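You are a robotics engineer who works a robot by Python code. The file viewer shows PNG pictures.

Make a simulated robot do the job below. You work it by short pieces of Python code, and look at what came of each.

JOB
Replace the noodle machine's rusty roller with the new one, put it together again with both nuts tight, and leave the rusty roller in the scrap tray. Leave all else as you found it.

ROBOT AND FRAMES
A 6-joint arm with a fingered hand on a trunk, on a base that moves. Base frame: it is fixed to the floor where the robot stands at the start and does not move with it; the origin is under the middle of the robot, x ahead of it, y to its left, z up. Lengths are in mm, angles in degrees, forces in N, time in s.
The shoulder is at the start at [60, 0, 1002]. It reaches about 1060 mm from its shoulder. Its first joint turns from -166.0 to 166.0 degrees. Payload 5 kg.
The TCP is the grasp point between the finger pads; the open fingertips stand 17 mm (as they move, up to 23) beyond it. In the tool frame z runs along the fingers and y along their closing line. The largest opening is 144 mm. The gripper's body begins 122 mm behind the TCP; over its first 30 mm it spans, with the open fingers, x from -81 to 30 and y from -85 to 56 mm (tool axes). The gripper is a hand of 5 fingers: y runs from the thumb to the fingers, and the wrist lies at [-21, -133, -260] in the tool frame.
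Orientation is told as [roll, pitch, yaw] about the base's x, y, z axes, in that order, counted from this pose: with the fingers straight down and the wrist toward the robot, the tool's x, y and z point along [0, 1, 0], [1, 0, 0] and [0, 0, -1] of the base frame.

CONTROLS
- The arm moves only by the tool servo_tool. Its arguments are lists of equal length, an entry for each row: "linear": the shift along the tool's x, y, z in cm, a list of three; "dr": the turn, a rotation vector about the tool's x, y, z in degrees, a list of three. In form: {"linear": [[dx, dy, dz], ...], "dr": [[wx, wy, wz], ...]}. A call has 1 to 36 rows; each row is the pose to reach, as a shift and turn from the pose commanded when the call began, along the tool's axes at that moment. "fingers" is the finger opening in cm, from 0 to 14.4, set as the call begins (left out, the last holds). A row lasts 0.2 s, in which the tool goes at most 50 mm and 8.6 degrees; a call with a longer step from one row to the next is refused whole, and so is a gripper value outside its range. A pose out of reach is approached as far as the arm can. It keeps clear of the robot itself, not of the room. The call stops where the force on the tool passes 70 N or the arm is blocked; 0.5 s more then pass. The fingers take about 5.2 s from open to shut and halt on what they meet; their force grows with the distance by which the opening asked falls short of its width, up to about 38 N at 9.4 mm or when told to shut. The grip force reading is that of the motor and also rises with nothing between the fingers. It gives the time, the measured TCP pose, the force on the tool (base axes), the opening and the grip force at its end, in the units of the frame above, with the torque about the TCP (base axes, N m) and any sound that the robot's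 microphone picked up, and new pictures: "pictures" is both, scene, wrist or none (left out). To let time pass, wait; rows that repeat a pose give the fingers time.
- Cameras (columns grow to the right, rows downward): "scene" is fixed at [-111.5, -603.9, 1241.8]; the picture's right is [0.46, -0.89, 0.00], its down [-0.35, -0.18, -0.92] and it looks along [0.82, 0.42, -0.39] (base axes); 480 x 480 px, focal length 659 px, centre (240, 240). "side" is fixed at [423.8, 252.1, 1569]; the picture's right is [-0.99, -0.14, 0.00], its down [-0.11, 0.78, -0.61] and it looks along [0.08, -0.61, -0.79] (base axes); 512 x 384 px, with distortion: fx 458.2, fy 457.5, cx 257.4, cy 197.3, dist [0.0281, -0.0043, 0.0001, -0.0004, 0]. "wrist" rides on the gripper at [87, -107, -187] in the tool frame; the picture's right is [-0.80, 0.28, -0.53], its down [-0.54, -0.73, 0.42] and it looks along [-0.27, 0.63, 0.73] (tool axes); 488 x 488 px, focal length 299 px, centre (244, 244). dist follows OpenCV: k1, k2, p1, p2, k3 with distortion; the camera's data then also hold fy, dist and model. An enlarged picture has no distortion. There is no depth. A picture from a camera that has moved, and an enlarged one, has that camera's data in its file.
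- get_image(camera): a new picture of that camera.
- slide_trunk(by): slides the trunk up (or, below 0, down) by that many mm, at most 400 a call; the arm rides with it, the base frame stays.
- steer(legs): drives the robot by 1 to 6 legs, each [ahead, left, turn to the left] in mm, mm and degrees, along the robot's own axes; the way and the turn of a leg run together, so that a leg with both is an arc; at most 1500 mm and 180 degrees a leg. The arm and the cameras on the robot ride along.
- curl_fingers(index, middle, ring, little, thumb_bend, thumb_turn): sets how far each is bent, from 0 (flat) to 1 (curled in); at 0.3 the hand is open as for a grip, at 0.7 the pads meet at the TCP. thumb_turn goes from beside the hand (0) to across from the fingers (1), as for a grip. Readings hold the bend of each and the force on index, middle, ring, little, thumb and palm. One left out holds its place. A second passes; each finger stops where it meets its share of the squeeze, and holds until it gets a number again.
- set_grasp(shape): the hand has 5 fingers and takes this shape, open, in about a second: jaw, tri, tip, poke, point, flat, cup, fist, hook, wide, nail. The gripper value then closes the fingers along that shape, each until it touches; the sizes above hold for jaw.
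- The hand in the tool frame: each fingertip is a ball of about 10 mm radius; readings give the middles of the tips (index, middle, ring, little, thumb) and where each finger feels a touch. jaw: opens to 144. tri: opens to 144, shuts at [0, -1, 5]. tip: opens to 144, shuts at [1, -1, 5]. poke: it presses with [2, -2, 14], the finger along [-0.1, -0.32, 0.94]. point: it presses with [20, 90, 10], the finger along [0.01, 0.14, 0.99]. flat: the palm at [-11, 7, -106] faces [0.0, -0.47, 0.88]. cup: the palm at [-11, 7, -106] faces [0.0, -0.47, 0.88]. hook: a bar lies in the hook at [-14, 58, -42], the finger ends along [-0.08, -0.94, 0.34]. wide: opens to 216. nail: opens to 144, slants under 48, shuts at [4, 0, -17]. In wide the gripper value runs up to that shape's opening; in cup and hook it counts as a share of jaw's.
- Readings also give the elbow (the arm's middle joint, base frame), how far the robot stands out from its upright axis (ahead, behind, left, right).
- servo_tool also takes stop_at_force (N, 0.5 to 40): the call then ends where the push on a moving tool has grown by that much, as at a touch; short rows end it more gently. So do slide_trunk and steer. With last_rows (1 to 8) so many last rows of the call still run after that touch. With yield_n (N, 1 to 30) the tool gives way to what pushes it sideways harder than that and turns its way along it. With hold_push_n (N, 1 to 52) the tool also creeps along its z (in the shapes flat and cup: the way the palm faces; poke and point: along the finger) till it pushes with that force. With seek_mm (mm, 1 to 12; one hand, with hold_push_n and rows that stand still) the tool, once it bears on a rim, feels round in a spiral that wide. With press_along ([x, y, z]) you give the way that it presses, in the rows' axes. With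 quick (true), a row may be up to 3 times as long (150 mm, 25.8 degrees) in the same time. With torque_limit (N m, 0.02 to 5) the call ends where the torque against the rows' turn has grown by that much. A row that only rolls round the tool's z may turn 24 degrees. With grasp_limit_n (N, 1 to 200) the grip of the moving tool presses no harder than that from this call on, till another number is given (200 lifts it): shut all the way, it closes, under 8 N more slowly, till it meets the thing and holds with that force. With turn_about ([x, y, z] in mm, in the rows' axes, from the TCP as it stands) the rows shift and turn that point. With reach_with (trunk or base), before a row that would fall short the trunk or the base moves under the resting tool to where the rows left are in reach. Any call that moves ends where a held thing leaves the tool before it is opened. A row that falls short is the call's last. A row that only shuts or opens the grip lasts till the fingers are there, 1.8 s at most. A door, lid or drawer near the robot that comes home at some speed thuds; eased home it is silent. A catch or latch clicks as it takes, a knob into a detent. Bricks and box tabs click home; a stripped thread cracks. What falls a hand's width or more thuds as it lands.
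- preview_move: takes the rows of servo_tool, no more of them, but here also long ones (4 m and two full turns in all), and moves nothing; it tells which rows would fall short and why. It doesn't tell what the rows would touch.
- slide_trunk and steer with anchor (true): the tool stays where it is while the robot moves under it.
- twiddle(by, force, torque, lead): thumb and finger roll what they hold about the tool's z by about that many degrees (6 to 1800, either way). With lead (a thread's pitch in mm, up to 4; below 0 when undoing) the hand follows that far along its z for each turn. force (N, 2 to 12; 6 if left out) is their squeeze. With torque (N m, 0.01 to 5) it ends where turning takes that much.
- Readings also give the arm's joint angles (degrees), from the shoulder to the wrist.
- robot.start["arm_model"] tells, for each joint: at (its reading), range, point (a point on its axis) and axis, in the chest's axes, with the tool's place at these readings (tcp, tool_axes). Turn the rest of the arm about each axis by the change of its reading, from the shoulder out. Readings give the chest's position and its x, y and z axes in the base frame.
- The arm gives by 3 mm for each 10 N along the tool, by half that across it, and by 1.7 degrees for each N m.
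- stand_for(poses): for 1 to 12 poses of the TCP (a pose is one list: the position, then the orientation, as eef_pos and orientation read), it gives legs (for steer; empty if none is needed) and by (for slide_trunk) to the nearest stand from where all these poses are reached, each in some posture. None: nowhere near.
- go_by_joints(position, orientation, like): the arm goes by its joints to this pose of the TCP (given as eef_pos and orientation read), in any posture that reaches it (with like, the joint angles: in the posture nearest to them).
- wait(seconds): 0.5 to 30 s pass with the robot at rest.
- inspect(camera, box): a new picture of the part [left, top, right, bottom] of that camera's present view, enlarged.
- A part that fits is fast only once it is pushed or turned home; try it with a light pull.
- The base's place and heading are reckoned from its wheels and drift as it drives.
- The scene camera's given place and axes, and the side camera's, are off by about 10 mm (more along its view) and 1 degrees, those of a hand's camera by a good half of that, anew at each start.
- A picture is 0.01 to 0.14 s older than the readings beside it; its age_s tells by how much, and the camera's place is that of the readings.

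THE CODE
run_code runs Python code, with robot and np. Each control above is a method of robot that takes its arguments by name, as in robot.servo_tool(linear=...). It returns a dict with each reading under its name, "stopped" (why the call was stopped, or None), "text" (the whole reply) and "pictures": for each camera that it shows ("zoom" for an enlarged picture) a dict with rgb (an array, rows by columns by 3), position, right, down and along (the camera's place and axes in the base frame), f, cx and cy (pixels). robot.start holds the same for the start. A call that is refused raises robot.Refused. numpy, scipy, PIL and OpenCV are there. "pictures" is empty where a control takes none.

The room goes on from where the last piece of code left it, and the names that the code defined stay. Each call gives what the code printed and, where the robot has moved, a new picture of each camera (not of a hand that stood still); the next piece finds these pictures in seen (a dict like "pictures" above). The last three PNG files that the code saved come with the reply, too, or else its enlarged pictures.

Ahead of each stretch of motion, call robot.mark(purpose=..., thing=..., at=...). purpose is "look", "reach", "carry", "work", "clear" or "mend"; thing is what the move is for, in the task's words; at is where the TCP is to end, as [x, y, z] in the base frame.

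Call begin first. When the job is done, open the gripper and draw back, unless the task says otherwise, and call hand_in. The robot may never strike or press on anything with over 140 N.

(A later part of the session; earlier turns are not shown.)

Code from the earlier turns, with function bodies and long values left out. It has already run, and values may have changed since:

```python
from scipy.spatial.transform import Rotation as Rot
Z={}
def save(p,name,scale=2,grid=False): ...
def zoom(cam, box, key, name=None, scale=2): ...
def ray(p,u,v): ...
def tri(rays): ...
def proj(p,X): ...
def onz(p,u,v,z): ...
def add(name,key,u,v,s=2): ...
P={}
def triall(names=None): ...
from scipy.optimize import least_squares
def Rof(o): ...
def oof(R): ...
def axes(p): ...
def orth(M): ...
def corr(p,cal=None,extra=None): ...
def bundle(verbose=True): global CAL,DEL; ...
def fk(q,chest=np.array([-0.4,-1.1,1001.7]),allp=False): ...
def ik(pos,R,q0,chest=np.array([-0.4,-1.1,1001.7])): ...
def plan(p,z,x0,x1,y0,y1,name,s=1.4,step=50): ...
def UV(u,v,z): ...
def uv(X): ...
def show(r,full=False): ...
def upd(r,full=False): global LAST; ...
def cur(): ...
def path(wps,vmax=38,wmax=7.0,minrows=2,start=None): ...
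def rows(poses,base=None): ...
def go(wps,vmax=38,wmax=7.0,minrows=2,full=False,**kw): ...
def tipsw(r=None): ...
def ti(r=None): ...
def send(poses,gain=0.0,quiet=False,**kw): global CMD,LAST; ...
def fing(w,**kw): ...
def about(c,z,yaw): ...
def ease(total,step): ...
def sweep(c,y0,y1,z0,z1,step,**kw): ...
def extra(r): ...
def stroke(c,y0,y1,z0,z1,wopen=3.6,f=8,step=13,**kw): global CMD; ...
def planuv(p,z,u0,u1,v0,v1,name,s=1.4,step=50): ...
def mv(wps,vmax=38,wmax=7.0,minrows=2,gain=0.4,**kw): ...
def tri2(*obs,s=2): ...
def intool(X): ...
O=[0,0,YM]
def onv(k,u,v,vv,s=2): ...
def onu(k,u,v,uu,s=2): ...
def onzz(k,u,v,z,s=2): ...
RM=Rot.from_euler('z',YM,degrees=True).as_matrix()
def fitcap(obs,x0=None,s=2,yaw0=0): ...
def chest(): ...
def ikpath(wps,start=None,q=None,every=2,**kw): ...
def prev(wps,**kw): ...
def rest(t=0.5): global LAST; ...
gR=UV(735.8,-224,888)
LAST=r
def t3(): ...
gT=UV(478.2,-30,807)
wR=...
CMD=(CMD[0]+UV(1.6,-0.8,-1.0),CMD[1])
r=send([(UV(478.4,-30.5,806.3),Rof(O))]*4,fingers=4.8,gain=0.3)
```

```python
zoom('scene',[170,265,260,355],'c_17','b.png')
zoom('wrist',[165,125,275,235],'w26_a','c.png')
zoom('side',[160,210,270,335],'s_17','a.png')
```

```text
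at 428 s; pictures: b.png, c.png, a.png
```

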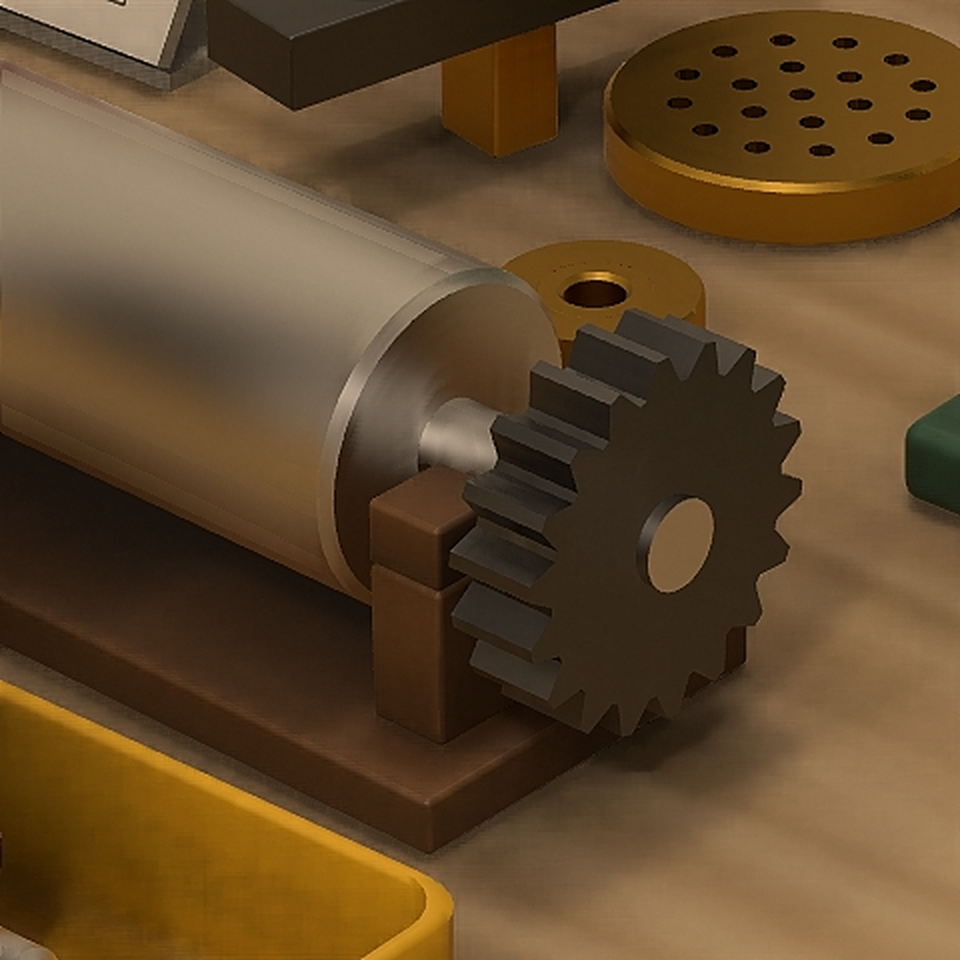

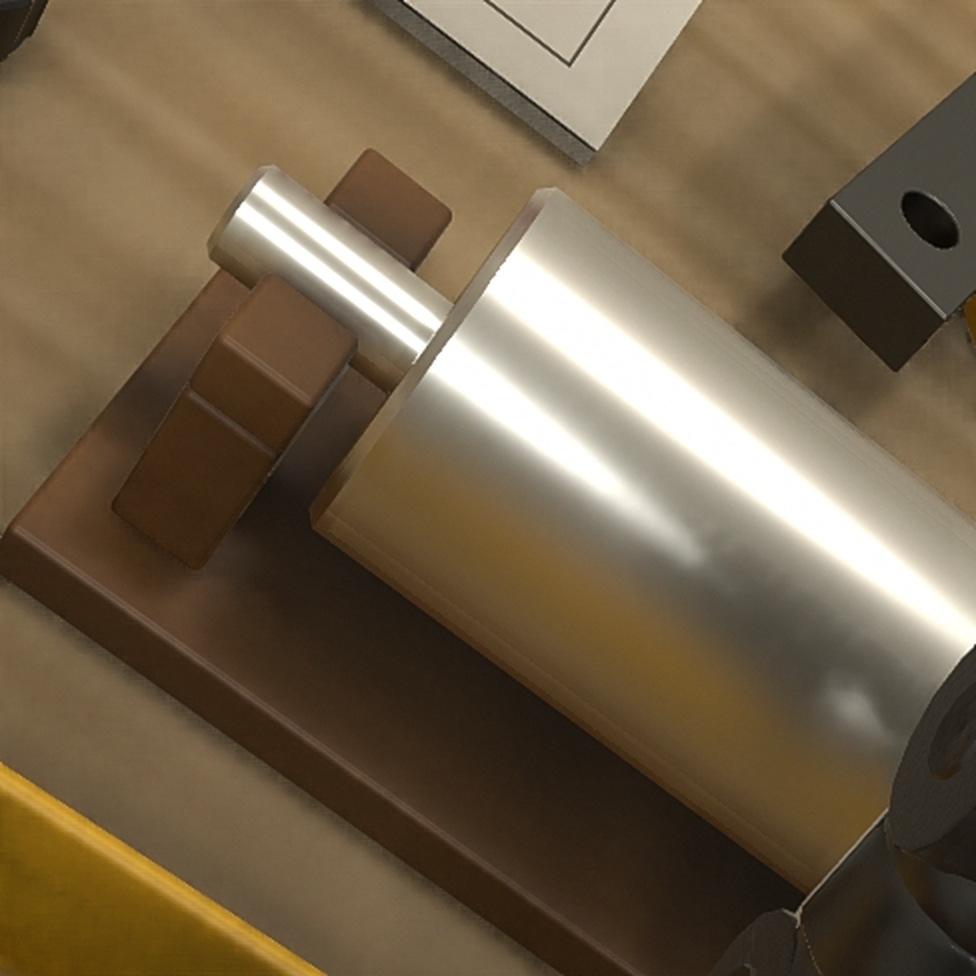

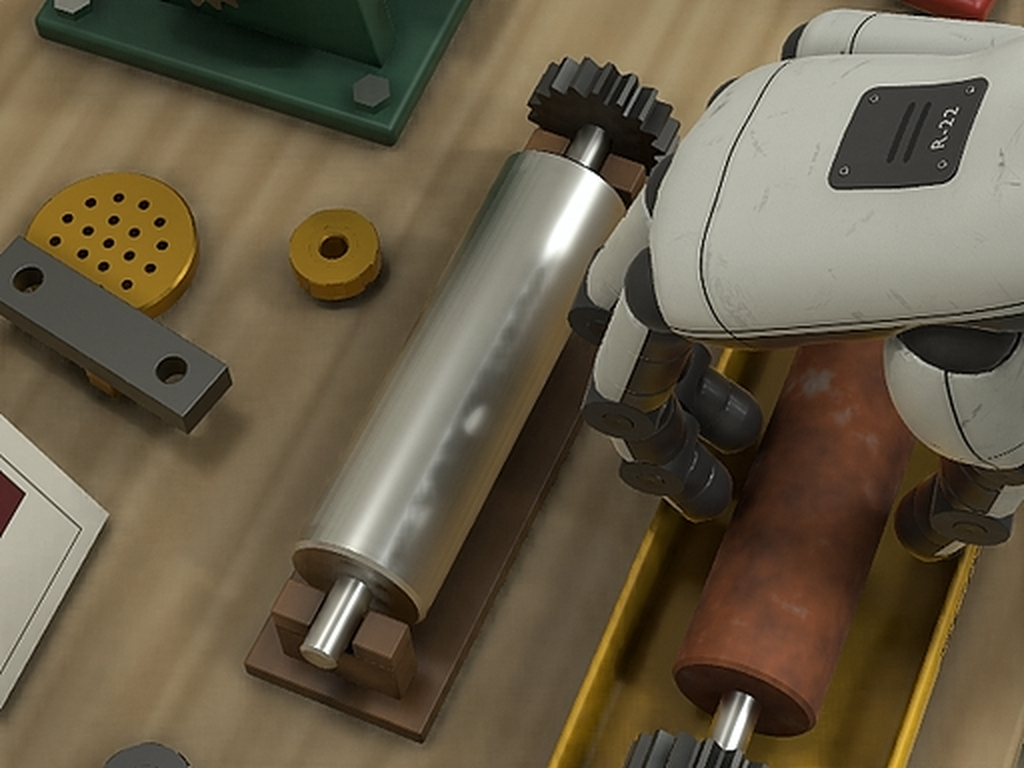

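```python
E1,e=tri2(('s_17',319,659),('w26_a',237,206)); print('shaft end',uv(E1),e)
E2,e=tri2(('c_17',681,545),('w0_t',840,624)); print('gear end',uv(E2),e)
print(onzz('c_17',681,545,797.5),onzz('s_17',319,659,797.5),onzz('w26_a',237,206,797.5),onzz('s_17',594,133,797.5),'body end',onzz('s_17',355,587,797.5),onzz('w26_a',425,353,797.5))
vv=-140.5
T=np.array([onv('c_17',a,b,vv) for a,b in [(710,343),(752,349),(785,376),(800,421),(802,482),(790,551),(760,620),(672,716),(627,735),(586,732),(552,702),(534,653),(534,589),(546,518),(576,458),(617,400),(664,360)]])
def circ(T):
    A=np.c_[2*T[:,0],2*T[:,2],np.ones(len(T))]; s=np.linalg.lstsq(A,T[:,0]**2+T[:,2]**2,rcond=None)[0]
    r=np.sqrt(s[2]+s[0]**2+s[1]**2); ang=np.degrees(np.arctan2(T[:,0]-s[0],T[:,2]-s[1])); print('centre',s[:2],'r',r,'angles from top toward +u',ang,'mod20',ang%20)
circ(T)
zoom('side',[135,170,195,220],'s_18','a.png')
```

```text
shaft end [599.56  70.72 796.58] [0.35 0.35]
gear end [ 591.   -142.49  797.35] [0.52 0.52]
[ 591.6  -142.46  797.5 ] [599.11  71.39 797.5 ] [598.78  70.37 797.5 ] [ 593.07 -127.32  797.5 ] body end [598.83  47.28 797.5 ] [597.56  45.79 797.5 ]
centre [591.97 797.41] r 25.72530170676568 angles from top toward +u [  18.22   39.33   60.14   78.41   98.07  118.04  138.44  179.98 -159.85 -139.8  -118.22  -98.36  -79.01  -59.59  -42.32  -22.45   -2.1 ] mod20 [18.22 19.33  0.14 18.41 18.07 18.04 18.44 19.98  0.15  0.2   1.78  1.64  0.99  0.41 17.68 17.55 17.9 ]
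at 428 s; pictures: a.png
```

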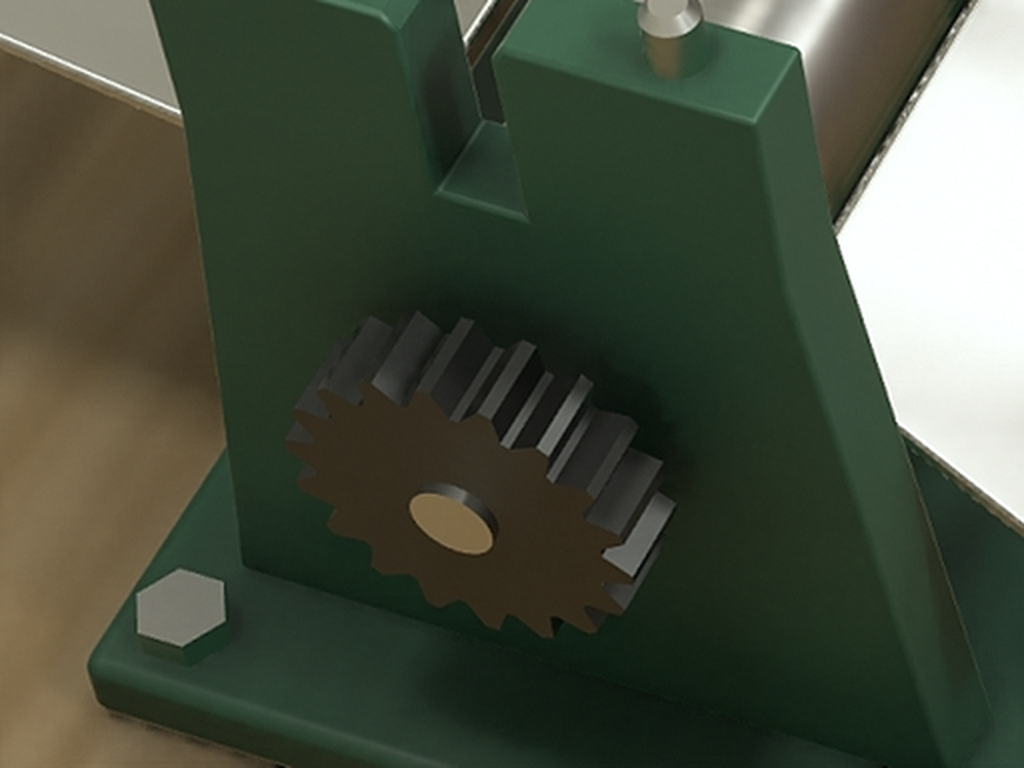

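```python
T=np.array([onv('s_18',a,b,-121.3) for a,b in [(295,409),(321,391),(373,383),(420,392),(481,415),(541,448),(589,493),(623,538),(636,578),(624,615),(595,634),(548,638),(495,629),(432,606),(372,570),(327,526),(296,482),(285,441)]]); circ(T)
T=np.array([onv('s_x',a,b,-121.3) for a,b in [(271,499),(305,486),(352,486),(405,501),(461,528),(511,563),(553,606),(574,648),(579,690),(249,528),(251,562),(272,600)]]); circ(T)
Eg=UV(591.5,-142.5,797.4); Es=UV(599.1,70.7,797.2)
ax=(Es-Eg)/np.linalg.norm(Es-Eg); Ln=np.linalg.norm(Es-Eg)
yawN=np.degrees(np.arctan2(ax[1],ax[0]))-90-180
print(Ln,yawN)
# old roller: gear end at v=-119.2, TCP at v=-223.85 ; axis at tool y=-0.7
ON=[0,0,yawN]; RN=Rof(ON)
gN=Eg+ax*104.7+RN@np.array([0,0.6,0]); gN[2]=801.5
print(uv(gN))
wN=[(UV(480,-31,850),O),(UV(510,-33,878),[0,0,-45]),(UV(560,-36,882),[0,0,-120]),(gN+[0,0,66],[0,0,yawN+6]),(gN+[0,0,42],ON)]
ikpath(wN,vmax=30,wmax=7.8); print(len(path(wN,start=CMD,vmax=30,wmax=7.8)))
prev(wN+[(gN,ON)],vmax=30,wmax=7.8)
print('card top',uv(tri2(('s_all',2*33,2*187),('c_all',2*242,2*91))[0]))
```

```text
centre [735.13 835.99] r 25.51368071520503 angles from top toward +u [  59.67   42.03   19.01    2.96  -16.75  -36.36  -56.66  -76.6   -95.64 -118.71 -138.2  -158.57 -177.85  160.97  140.21  119.81   99.76   79.52] mod20 [19.67  2.03 19.01  2.96  3.25  3.64  3.34  3.4   4.36  1.29  1.8   1.43  2.15  0.97  0.21 19.81 19.76 19.52]
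centre [734.78 883.19] r 25.440691920939322 angles from top toward +u [  49.45   30.62   11.45   -6.98  -26.25  -44.98  -64.84  -84.29 -106.37   71.6    89.73  107.55] mod20 [ 9.45 10.62 11.45 13.02 13.75 15.02 15.16 15.71 13.63 11.6   9.73  7.55]
213.33551040555815 -193.9415741999608
[594.63 -37.85 801.5 ]
0 [478. -31. 818.] [  0.   0. -12.] [ 25.  -8.   0. 146.  54.  11. -70.] 0.0
2 [482. -31. 856.] [  0.   0. -16.] [ 23. -13.   0. 144.  17.  15. -30.] 0.0
4 [496. -32. 872.] [  0.   0. -31.] [ 16. -13.   0. 141. -36.  21.  37.] 0.0
6 [511. -33. 878.] [  0.   0. -47.] [ 10.  -9.   0. 137. -56.  34.  66.] 0.0
8 [523. -34. 880.] [  0.   0. -62.] [  5.  -4.   0. 131. -62.  48.  79.] 0.0
10 [534. -34. 881.] [  0.   0. -78.] [  3.   2.   0. 124. -63.  62.  88.] 0.0
12 [544. -35. 882.] [  0.   0. -93.] [  2.   9.   0. 116. -63.  75.  93.] 0.0
14 [553. -36. 882.] [   0.    0. -109.] [  2.  15.   0. 108. -62.  87.  98.] 0.0
16 [563. -36. 882.] [   0.    0. -124.] [  3.  22.   0.  99. -61.  98. 102.] 0.0
18 [573. -37. 881.] [   0.    0. -140.] [  5.  28.   0.  90. -61. 110. 106.] 0.0
20 [583. -37. 879.] [   0.    0. -155.] [  8.  34.   0.  81. -60. 120. 110.] 0.0
22 [591. -38. 875.] [   0.    0. -171.] [ 10.  39.   0.  73. -58. 129. 115.] 0.0
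24 [595. -38. 868.] [  0.   0. 174.] [ 13.  43.   0.  68. -54. 134. 123.] 0.0
26 [595. -38. 844.] [  0.   0. 166.] [ 15.  45.   0.  68. -48. 131. 131.] 0.0
max joint step 38.9
27
would fall short: row 27, 28, 29 (row 27: joint 6 at its end (1 is at the shoulder); short by 5.0 mm and 60.0 degrees; another posture of the arm reaches the last pose; with reach_with the robot looks for a place from which the rows are in reach)
fingertips at the last pose, as now bent (base frame): [[538.0, -163.0, 796.0], [544.0, -139.0, 796.0], [593.0, -128.0, 887.0], [597.0, -111.0, 895.0], [609.0, -168.0, 798.0]]
card top [ 838.89   40.16 1027.15]
at 428 s; pictures: scene, wrist, side
```

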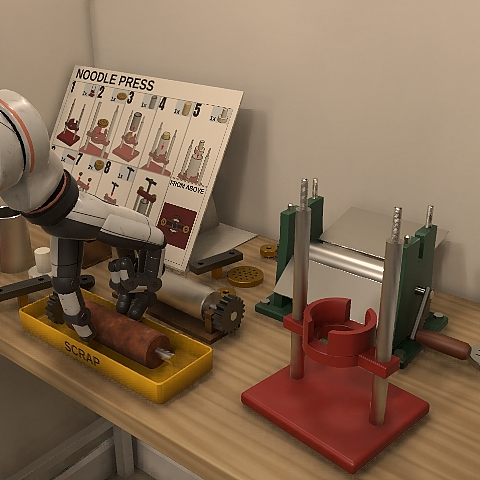

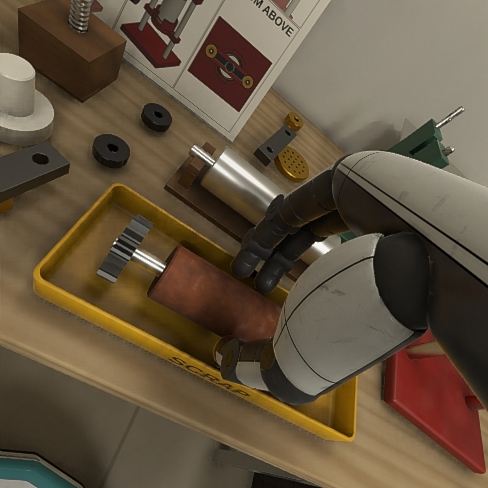

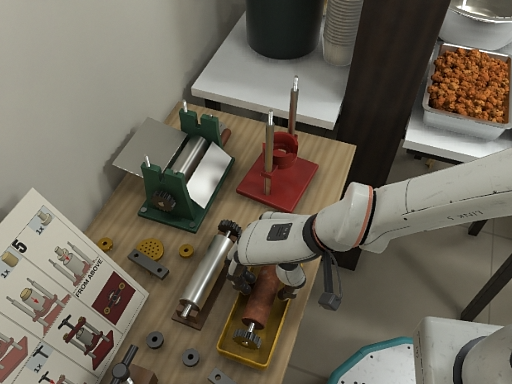

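```python
AX=np.array([0,-0.6,5.0])  # the roller's axis in the tool frame
def tilt(yaw,a): return Rof([0,0,yaw])@Rot.from_euler('x',a,degrees=True).as_matrix()
RN=tilt(yawN,10)
cN=Eg+ax*104.7; cN[2]=796.6
gN=cN-RN@AX
w1=[(UV(480,-31,848),O),(UV(515,-33,878),[0,0,-30]),(UV(565,-36,882),tilt(-115,5)),(gN+[0,0,68],tilt(-181,9))]
w2=[(gN+[0,0,50],RN),(gN+[0,0,26],RN)]
prev(w1,vmax=30,wmax=7.8)
q=ikpath(w1+w2+[(gN,RN)],every=4,vmax=30,wmax=7.8)
robot.mark(purpose='reach',thing='new roller',at=[float(x) for x in gN])
r=mv(w1,vmax=30,wmax=7.8,gain=0.6)
assert np.degrees(Rot.from_matrix(cur()[1].T@w1[-1][1]).magnitude())<2, r['text']
mv(w2,vmax=20,fingers=6.1,gain=0.6); t3()
zoom('scene',[100,200,260,360],'c_19','b.png')
zoom('wrist',[60,180,340,460],'w27_a','c.png')
```

```text
every row is in reach
fingertips at the last pose, as now bent (base frame): [[540.0, -171.0, 859.0], [541.0, -146.0, 859.0], [571.0, -124.0, 956.0], [570.0, -107.0, 964.0], [609.0, -159.0, 872.0]]
0 [478. -31. 817.] [  0.   0. -12.] [ 25.  -7.   0. 146.  55.  11. -70.] 0.0
4 [516. -33. 878.] [  0.   0. -31.] [ 16. -10.   0. 138. -35.  21.  36.] 0.0
8 [540. -34. 881.] [  1.   2. -62.] [  7.  -2.   0. 128. -58.  47.  75.] 0.0
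12 [555. -35. 882.] [  1.   4. -92.] [  4.   9.   0. 115. -59.  71.  90.] 0.0
16 [569. -36. 882.] [   0.    5. -123.] [  6.  20.   0. 100. -56.  92. 101.] 0.0
20 [586. -37. 878.] [   1.    7. -153.] [  9.  29.   0.  87. -52. 108. 114.] 0.0
24 [594. -38. 867.] [  0.   9. 176.] [ 14.  34.   0.  80. -42. 115. 133.] 0.0
28 [594. -38. 801.] [  0.  10. 166.] [ 15.  38.   0.  83. -33. 104. 146.] 0.0
max joint step 37.2
t 434.5 uv [593.7  -37.07 869.3 ] ori [0.1, 9.2, 179.0] err [-0.07  0.74 -0.12] F [-0.5, -0.2, 0.5] M [-0.03, 0.01, 0.03] w 49.0 ff [0.1, 0.0, 0.0, 0.0, 0.1, 0.1]  
t 436.2 uv [592.65 -37.4  829.5 ] ori [-0.1, 10.1, 166.0] err [-1.12  0.42  2.08] F [0.2, 0.4, 0.0] M [0.0, 0.03, 0.0] w 58.9 ff [0.0, 0.0, 0.0, 0.0, 0.0, 0.0]  
tips [[13.0, 39.5, 5.5], [-11.9, 40.0, 5.9], [0.6, -40.5, 4.4]] touch None
at 436 s; pictures: scene, wrist, side, b.png, c.png
```

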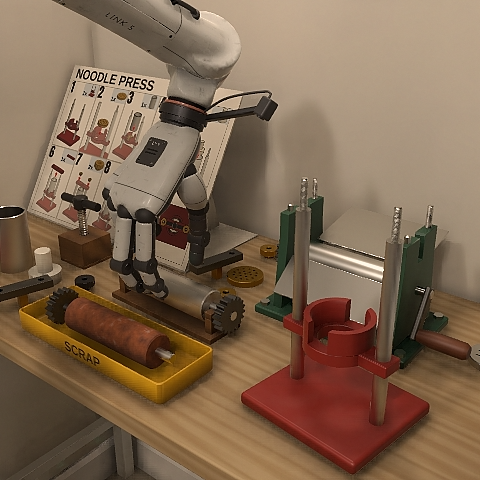

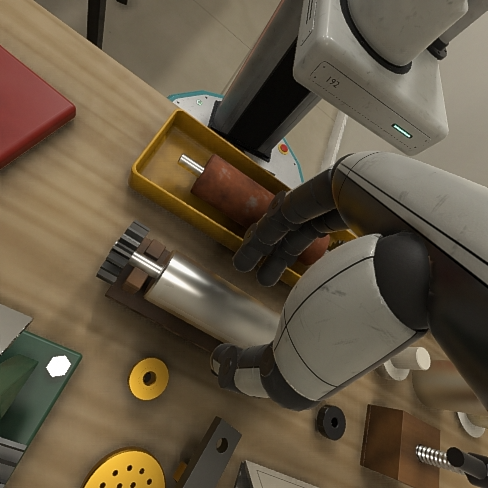

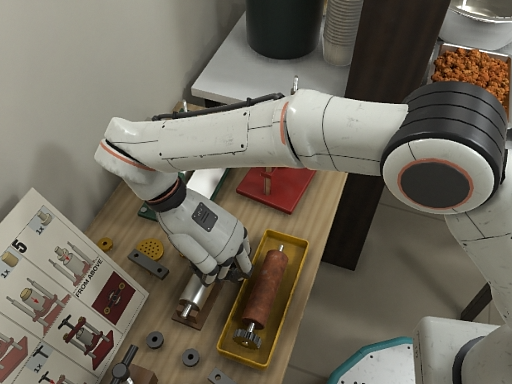

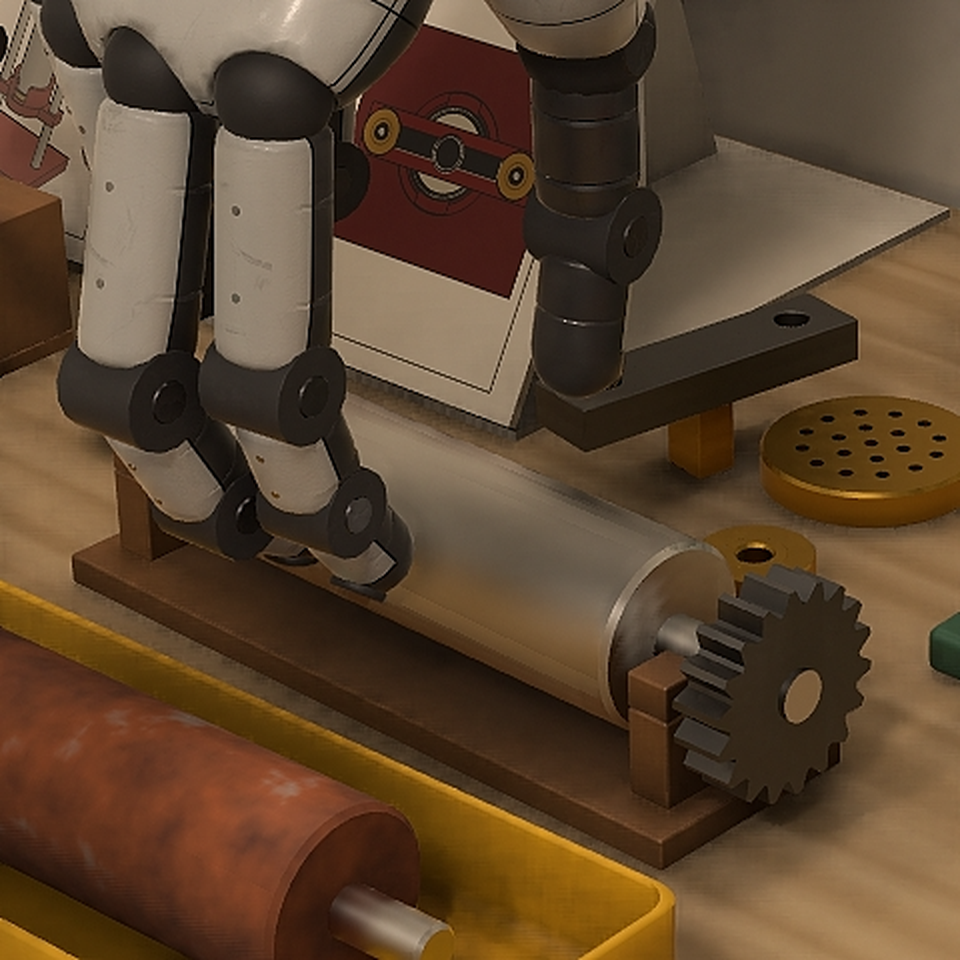

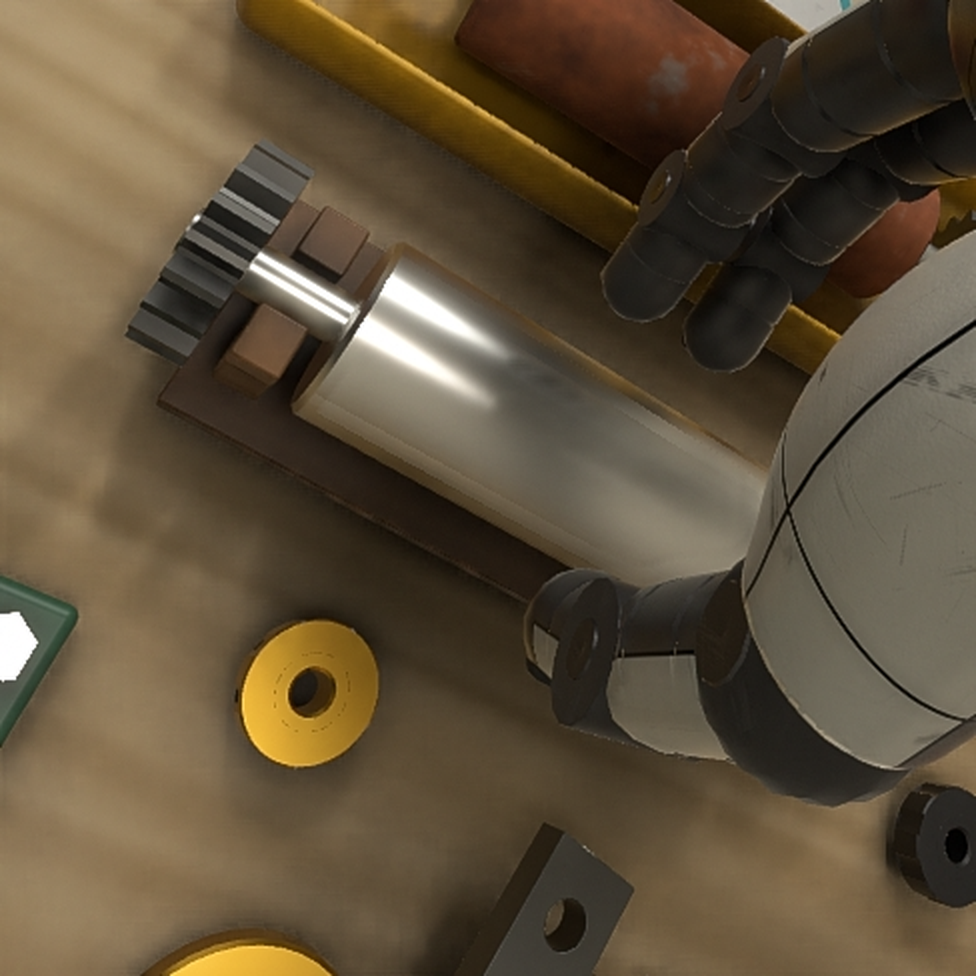

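```python
print(onzz('w27_a',342,325,797.4),onzz('w27_a',248,271,797.4),'bn1',onzz('w27_a',312,692,777.1),uv(P['bn1']))
mv([(gN,RN)],vmax=12,gain=0.5)
r=send([(gN,RN)]*6,fingers=0,grasp_limit_n=32,gain=0.3); t3()
assert 32<r['width']<52
zoom('wrist',[60,180,340,460],'w28_a','a.png')
robot.mark(purpose='carry',thing='new roller',at=[float(x) for x in gR])
r=send([(gN+[0,0,d],RN) for d in (3,8,15,23,30,34)],gain=0.3); t3()
zoom('scene',[100,200,260,360],'c_19','b.png')
zoom('wrist',[60,180,340,460],'w29_a','c.png')
```

```text
[ 593.34 -104.27  797.4 ] [ 592.7  -127.67  797.4 ] bn1 [662.52 -69.23 777.1 ] [662.79 -68.6  777.56]
t 437.4 uv [594.19 -38.4  801.5 ] ori [-0.1, 10.0, 166.0] err [ 0.42 -0.59  0.08] F [-0.3, 0.1, 0.6] M [-0.04, -0.01, 0.0] w 58.9 ff [0.0, 0.0, 0.0, 0.0, 0.0, 0.1]  
t 439.8 uv [595.26 -38.17 800.3 ] ori [-0.1, 10.0, 165.9] err [ 1.49 -0.36 -1.12] F [-2.2, 0.2, -0.3] M [0.0, -0.02, -0.05] w 37.9 ff [16.1, 14.1, 0.1, 0.1, 27.5, 0.0]  
tips [[12.9, 27.5, 5.2], [-11.9, 29.2, 4.6], [0.2, -30.3, 3.8]] touch [[13.2, 22.1, 6.3], [-11.6, 22.1, 5.1], None, None, [-0.2, -23.4, 3.5]]
t 441.3 uv [593.11 -36.69 835.9 ] ori [-0.1, 10.1, 166.0] err [-0.66  1.13  0.48] F [-0.5, 0.7, -7.7] M [0.0, -0.01, 0.02] w 37.3 ff [14.2, 13.5, 0.0, 0.0, 26.6, 0.0]  
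tips [[12.9, 27.5, 5.2], [-12.7, 29.3, 6.3], [0.2, -30.3, 3.8]] touch [[13.5, 20.6, 5.8], [-12.1, 22.0, 5.2], None, None, [-0.3, -22.5, 4.2]]
at 441 s; pictures: scene, wrist, side, a.png, b.png, c.png
```

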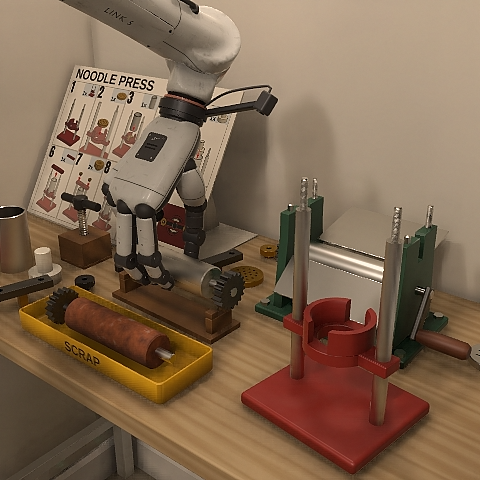

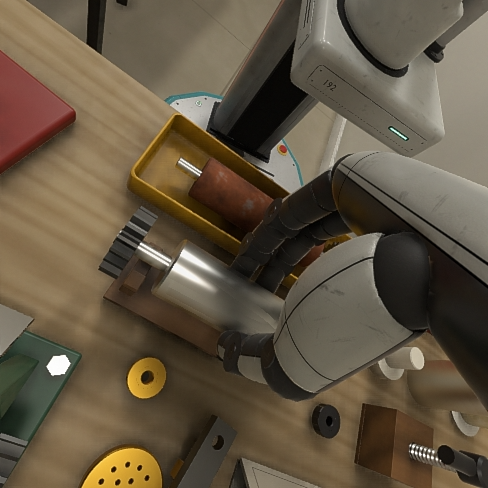

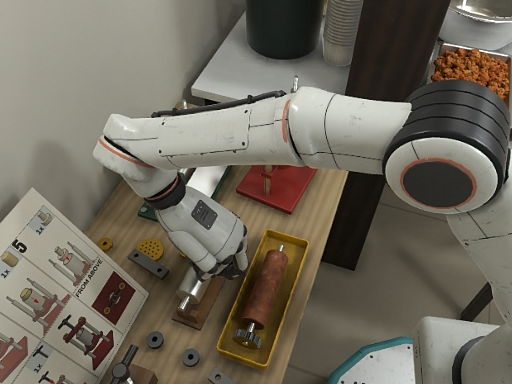

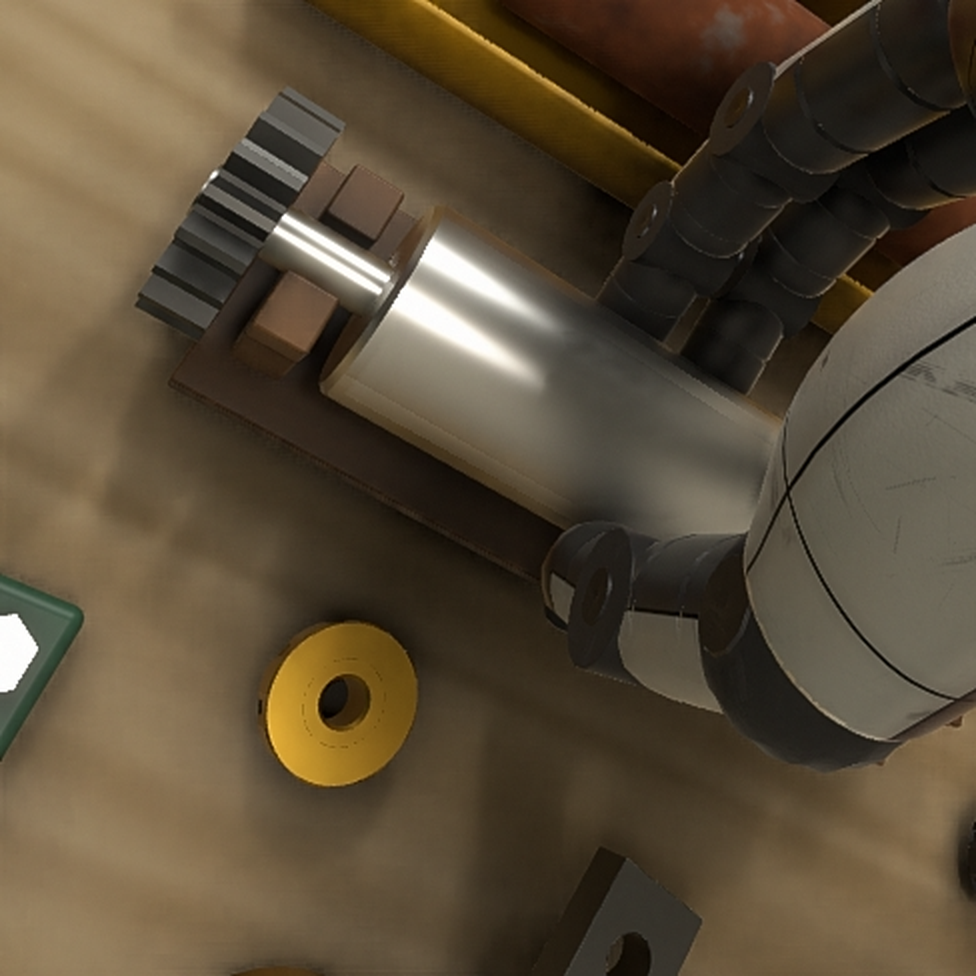

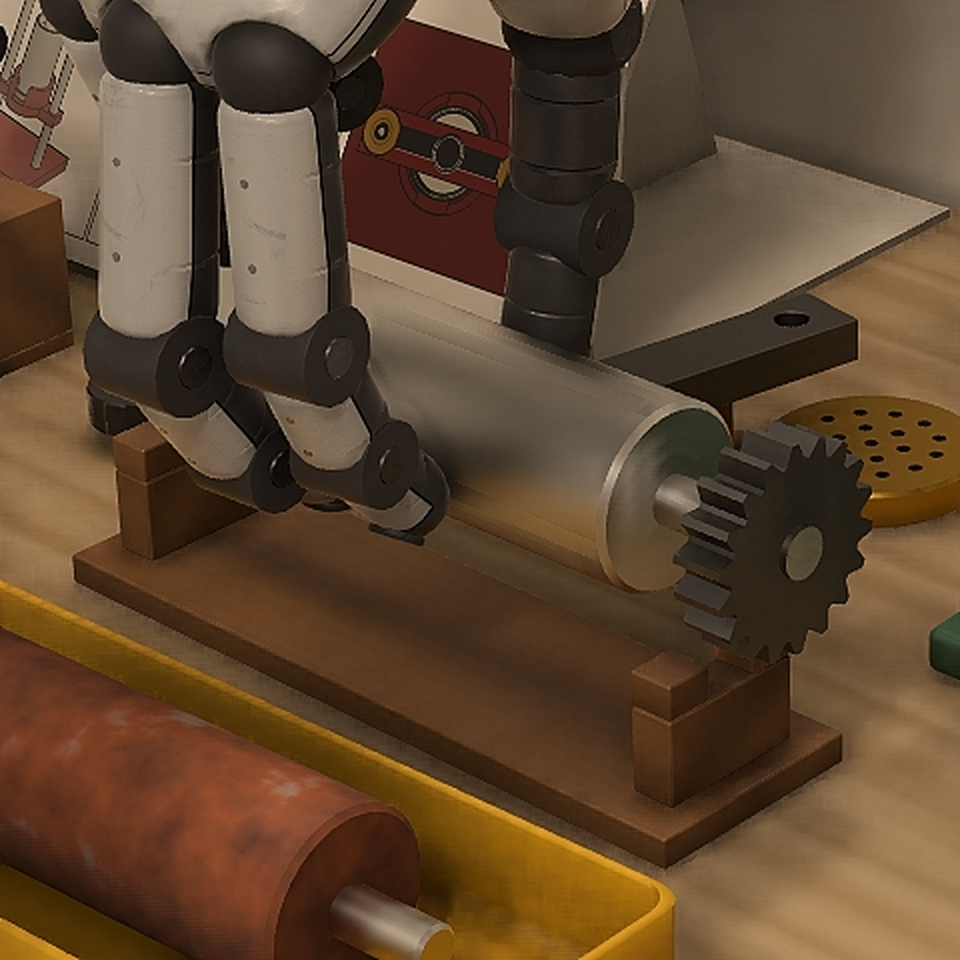

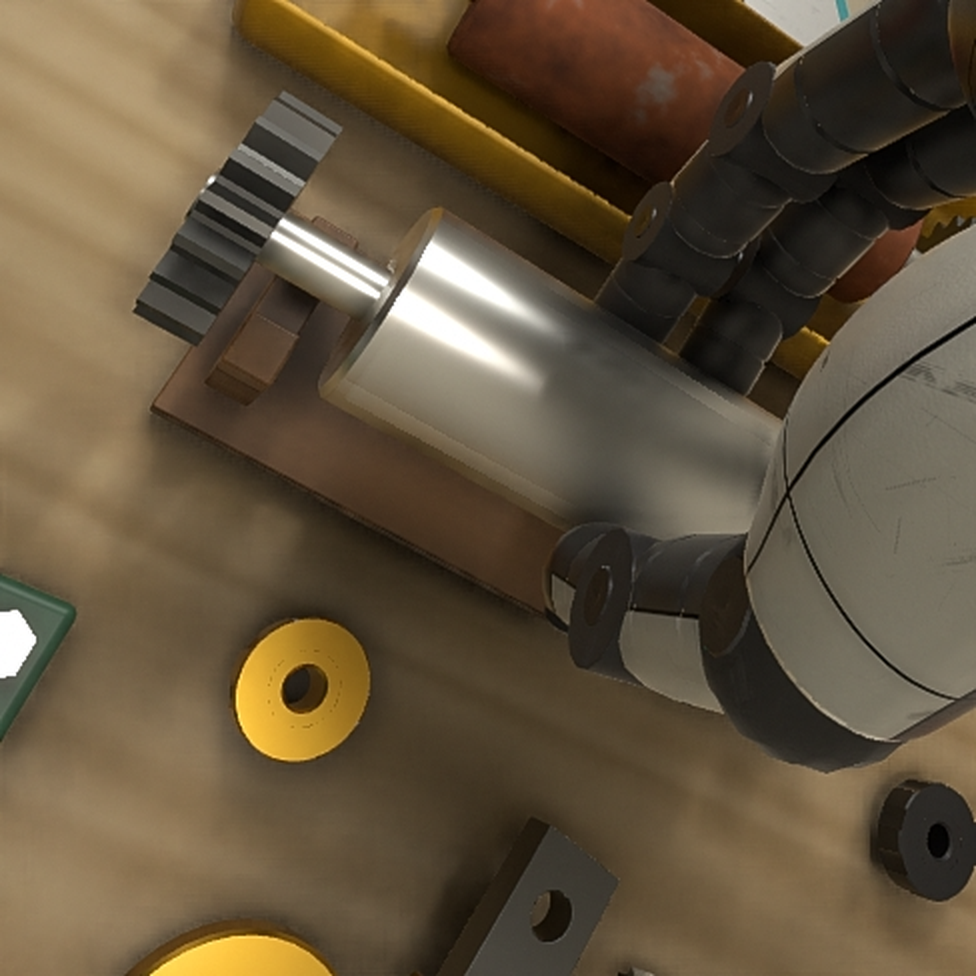

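```python
gI=UV(735.9,-224.8,887.5)
w1=[(UV(592,-36,875),tilt(-170,9)),(UV(598,-40,945),tilt(-100,5)),(UV(655,-85,988),tilt(-42,2)),(UV(720,-180,992),tilt(-20,0)),(gI+[0,0,90],tilt(-15.5,0))]
prev(w1,vmax=26,wmax=7.5); print(len(path(w1,start=CMD,vmax=26,wmax=7.5)))
r=mv(w1,vmax=26,wmax=7.5,gain=0.6)
assert np.linalg.norm(cur()[0]-w1[-1][0])<5, r['text']
mv([(gI+[0,0,68],O),(gI+[0,0,54],O)],vmax=14,gain=0.5); t3()
zoom('scene',[260,130,460,330],'c_20','b.png')
zoom('wrist',[60,180,340,460],'w30_a','c.png')
zoom('side',[120,90,250,220],'s_20','a.png')
```

```text
every row is in reach
fingertips at the last pose, as now bent (base frame): [[704.0, -366.0, 972.0], [698.0, -391.0, 971.0], [657.0, -404.0, 1071.0], [653.0, -420.0, 1078.0], [644.0, -363.0, 973.0]]
29
t 448.1 uv [ 736.5  -223.43  977.3 ] ori [-0.2, 0.0, -15.5] err [ 0.6   1.37 -0.2 ] F [-0.4, 0.5, -7.6] M [0.03, -0.03, -0.01] w 36.9 ff [13.7, 13.3, 0.0, 0.0, 27.4, 0.0]  
t 449.4 uv [ 735.31 -227.47  942.6 ] ori [0.0, 0.2, -12.2] err [-0.59 -2.67  1.1 ] F [0.2, -0.2, -9.0] M [0.0, 0.04, -0.02] w 36.8 ff [13.9, 13.2, 0.0, 0.0, 27.3, 0.0]  
tips [[11.6, 27.8, 4.8], [-11.5, 27.9, 4.7], [0.2, -30.3, 3.8]] touch [[11.9, 20.6, 5.6], [-11.3, 21.2, 4.5], None, None, [0.3, -23.4, 3.6]]
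at 449 s; pictures: scene, wrist, side, b.png, c.png, a.png
```

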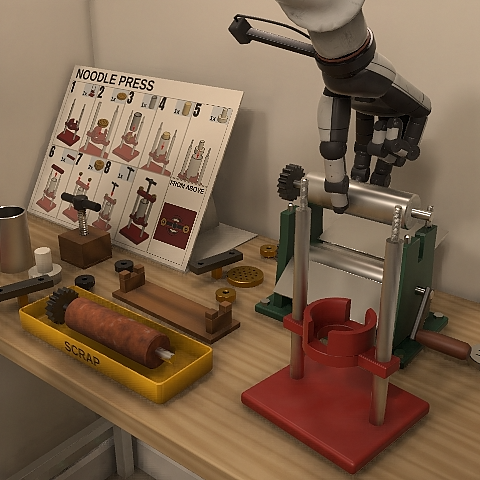

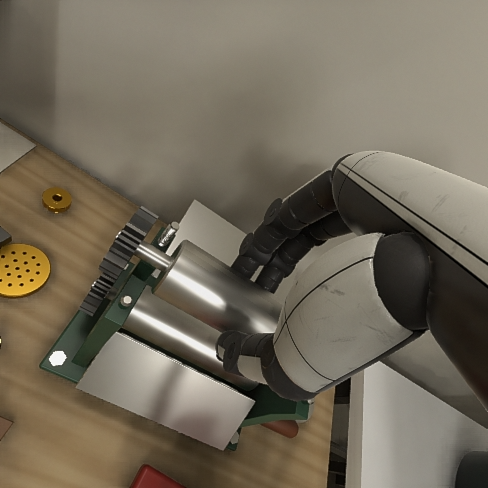

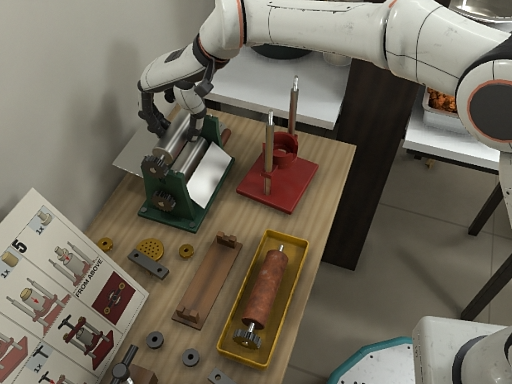

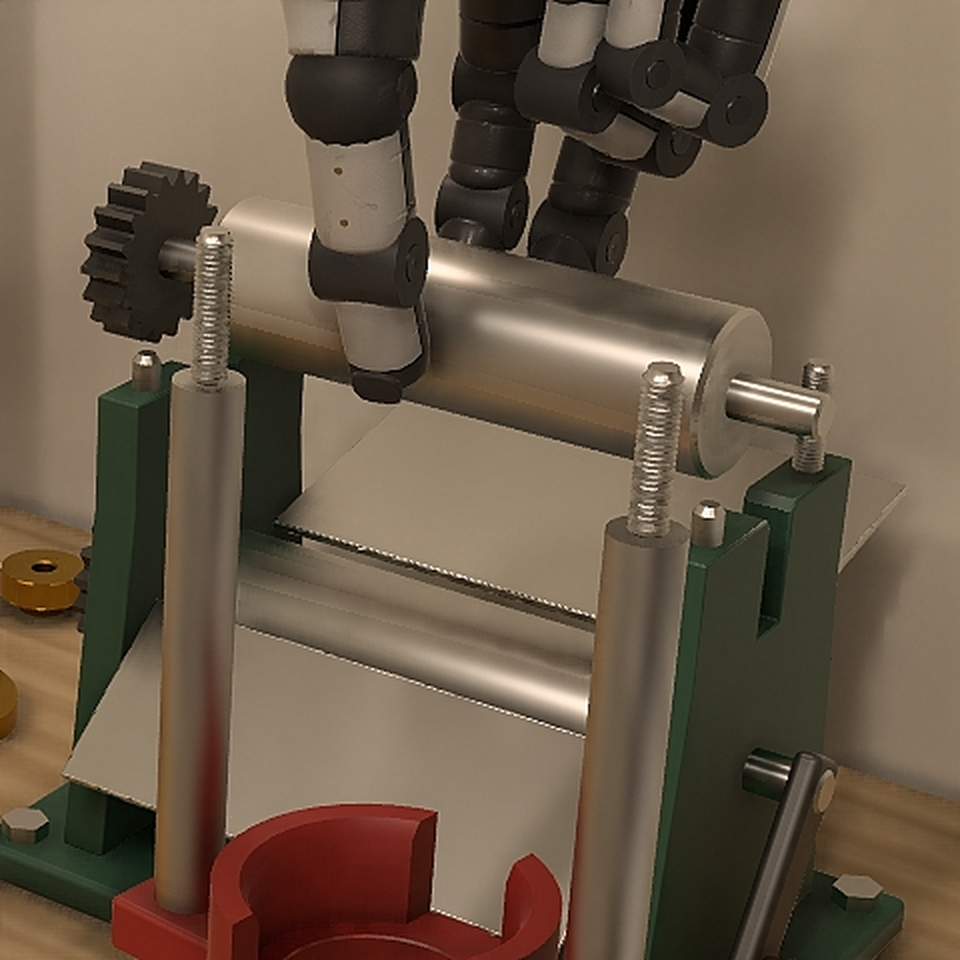

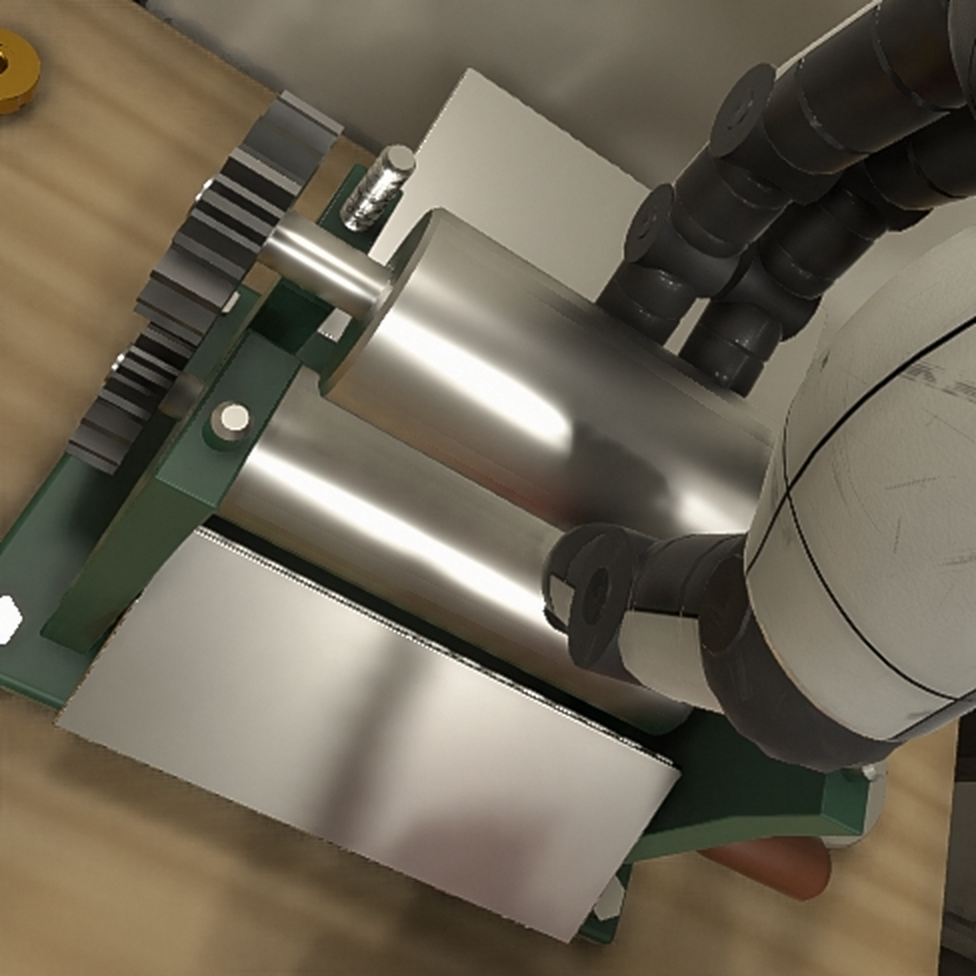

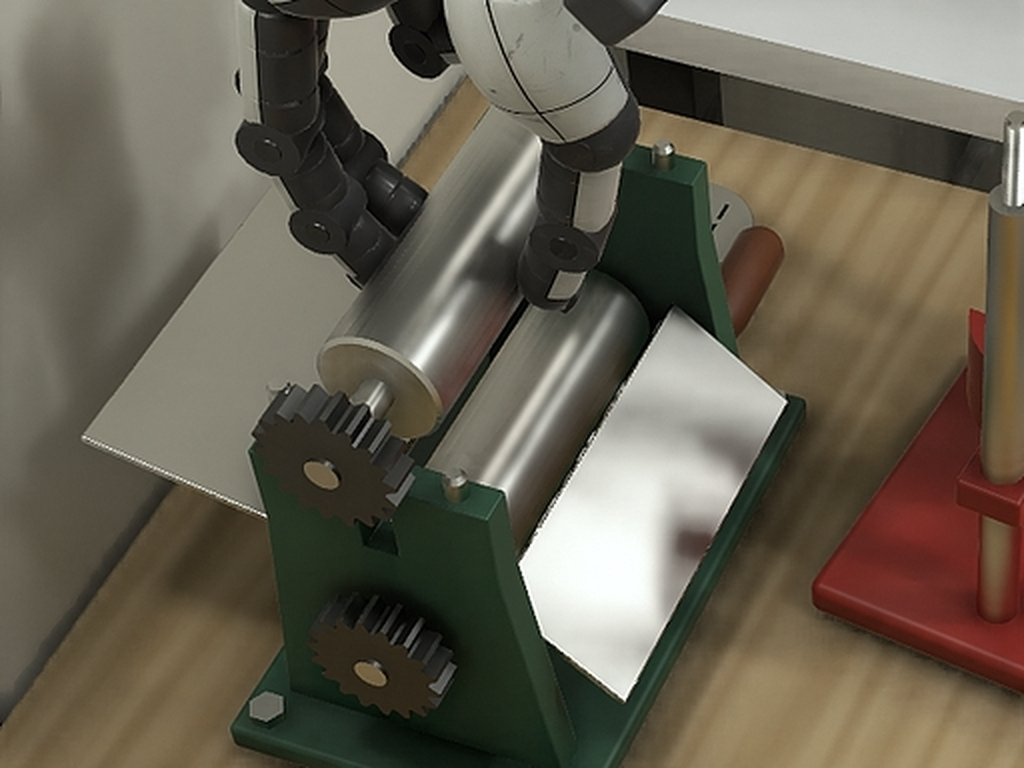

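```python
def fitroll(obs):
    C={k:corr(Z[k]) for k in {o[1] for o in obs}}
    def f(x):
        d=np.array([x[3],-1,x[4]]);d/=np.linalg.norm(d)
        return np.concatenate([(proj(C[k],RM@(x[:3]+d*s))*2-[u,v]) for s,k,u,v in obs])
    so=least_squares(f,[735,-120,cur()[0][2]-5,0,0]); x=so.x; d=np.array([x[3],-1,x[4]]);d/=np.linalg.norm(d)
    print('gear end',x[:3],'shaft end',x[:3]+213.2*d,'res',so.fun.round(1))
fitroll([(0,'s_20',319,474),(213.2,'c_20',823,416),(39,'s_20',377,391),(39,'w30_a',377,300),(189.5,'c_20',737,394),(15.3,'c_20',170,257)])
print('old seated'); fitroll([(0,'s_14',346,587),(213.2,'c_15',818,768),(39,'w23_a',383,301)])
```

```text
gear end [ 735.31 -120.41  937.79] shaft end [ 732.1  -333.57  939.6 ] res [ 2.1  1.4  0.7 -0.1  2.5 -0.7  0.5 -3.3 -1.5  0.5  1.1  0.5]
old seated
gear end [ 736.75 -121.62  878.83] shaft end [ 728.69 -334.53  886.45] res [ 3.4  2.6 -0.9  0.2  2.5 -2.2]
at 449 s; pictures: none, as the robot has not moved
```

```python
print(onzz('s_20',319,474,937.9),onzz('s_14',346,587,882.9))
gI=UV(735.8,-225.4,887.5); OI=[0,0,-11.75]
CMD=(0.5*(CMD[0]+cur()[0]),cur()[1])
r=send([(gI+[0,0,d],Rof(OI)) for d in (53,49,45,41,39)],stop_at_force=6,gain=0.5)
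assert not r['stopped']
r=send([(gI+[0,0,d],Rof(OI)) for d in (36,33,30,27,23,19,15,11,8,6,4,2,0.5,-1,-2.5,-4)],stop_at_force=6); t3()
zoom('scene',[370,190,470,290],'c_21','b.png')
zoom('wrist',[60,180,340,460],'w31_a','c.png')
zoom('side',[130,150,200,215],'s_21','a.png')
```

```text
[ 736.14 -120.61  937.9 ] [ 736.14 -119.49  882.9 ]
t 450.9 uv [ 736.76 -224.19  923.9 ] ori [0.0, 0.3, -11.8] err [ 0.96  1.21 -2.6 ] F [0.3, 0.2, -9.1] M [-0.01, 0.01, 0.02] w 36.8 ff [13.9, 13.2, 0.0, 0.0, 27.3, 0.0]  
t 454.9 uv [ 736.23 -225.53  888.1 ] ori [0.0, -0.3, -11.5] err [0. 0. 0.] F [-0.4, -0.5, -6.8] M [-0.01, -0.02, -0.05] w 36.1 ff [15.5, 12.5, 0.0, 0.0, 28.4, 0.0] stopped in row 16: the force on the tool changed by as much as was asked; the commanded pose now lies on the row's line, as far along as the tool got 
tips [[12.1, 28.0, 6.3], [-11.5, 27.9, 4.7], [0.2, -30.3, 3.8]] touch [[11.9, 21.3, 6.4], [-12.1, 21.1, 6.2], None, None, [0.1, -23.8, 4.2]]
at 455 s; pictures: scene, wrist, side, b.png, c.png, a.png
```

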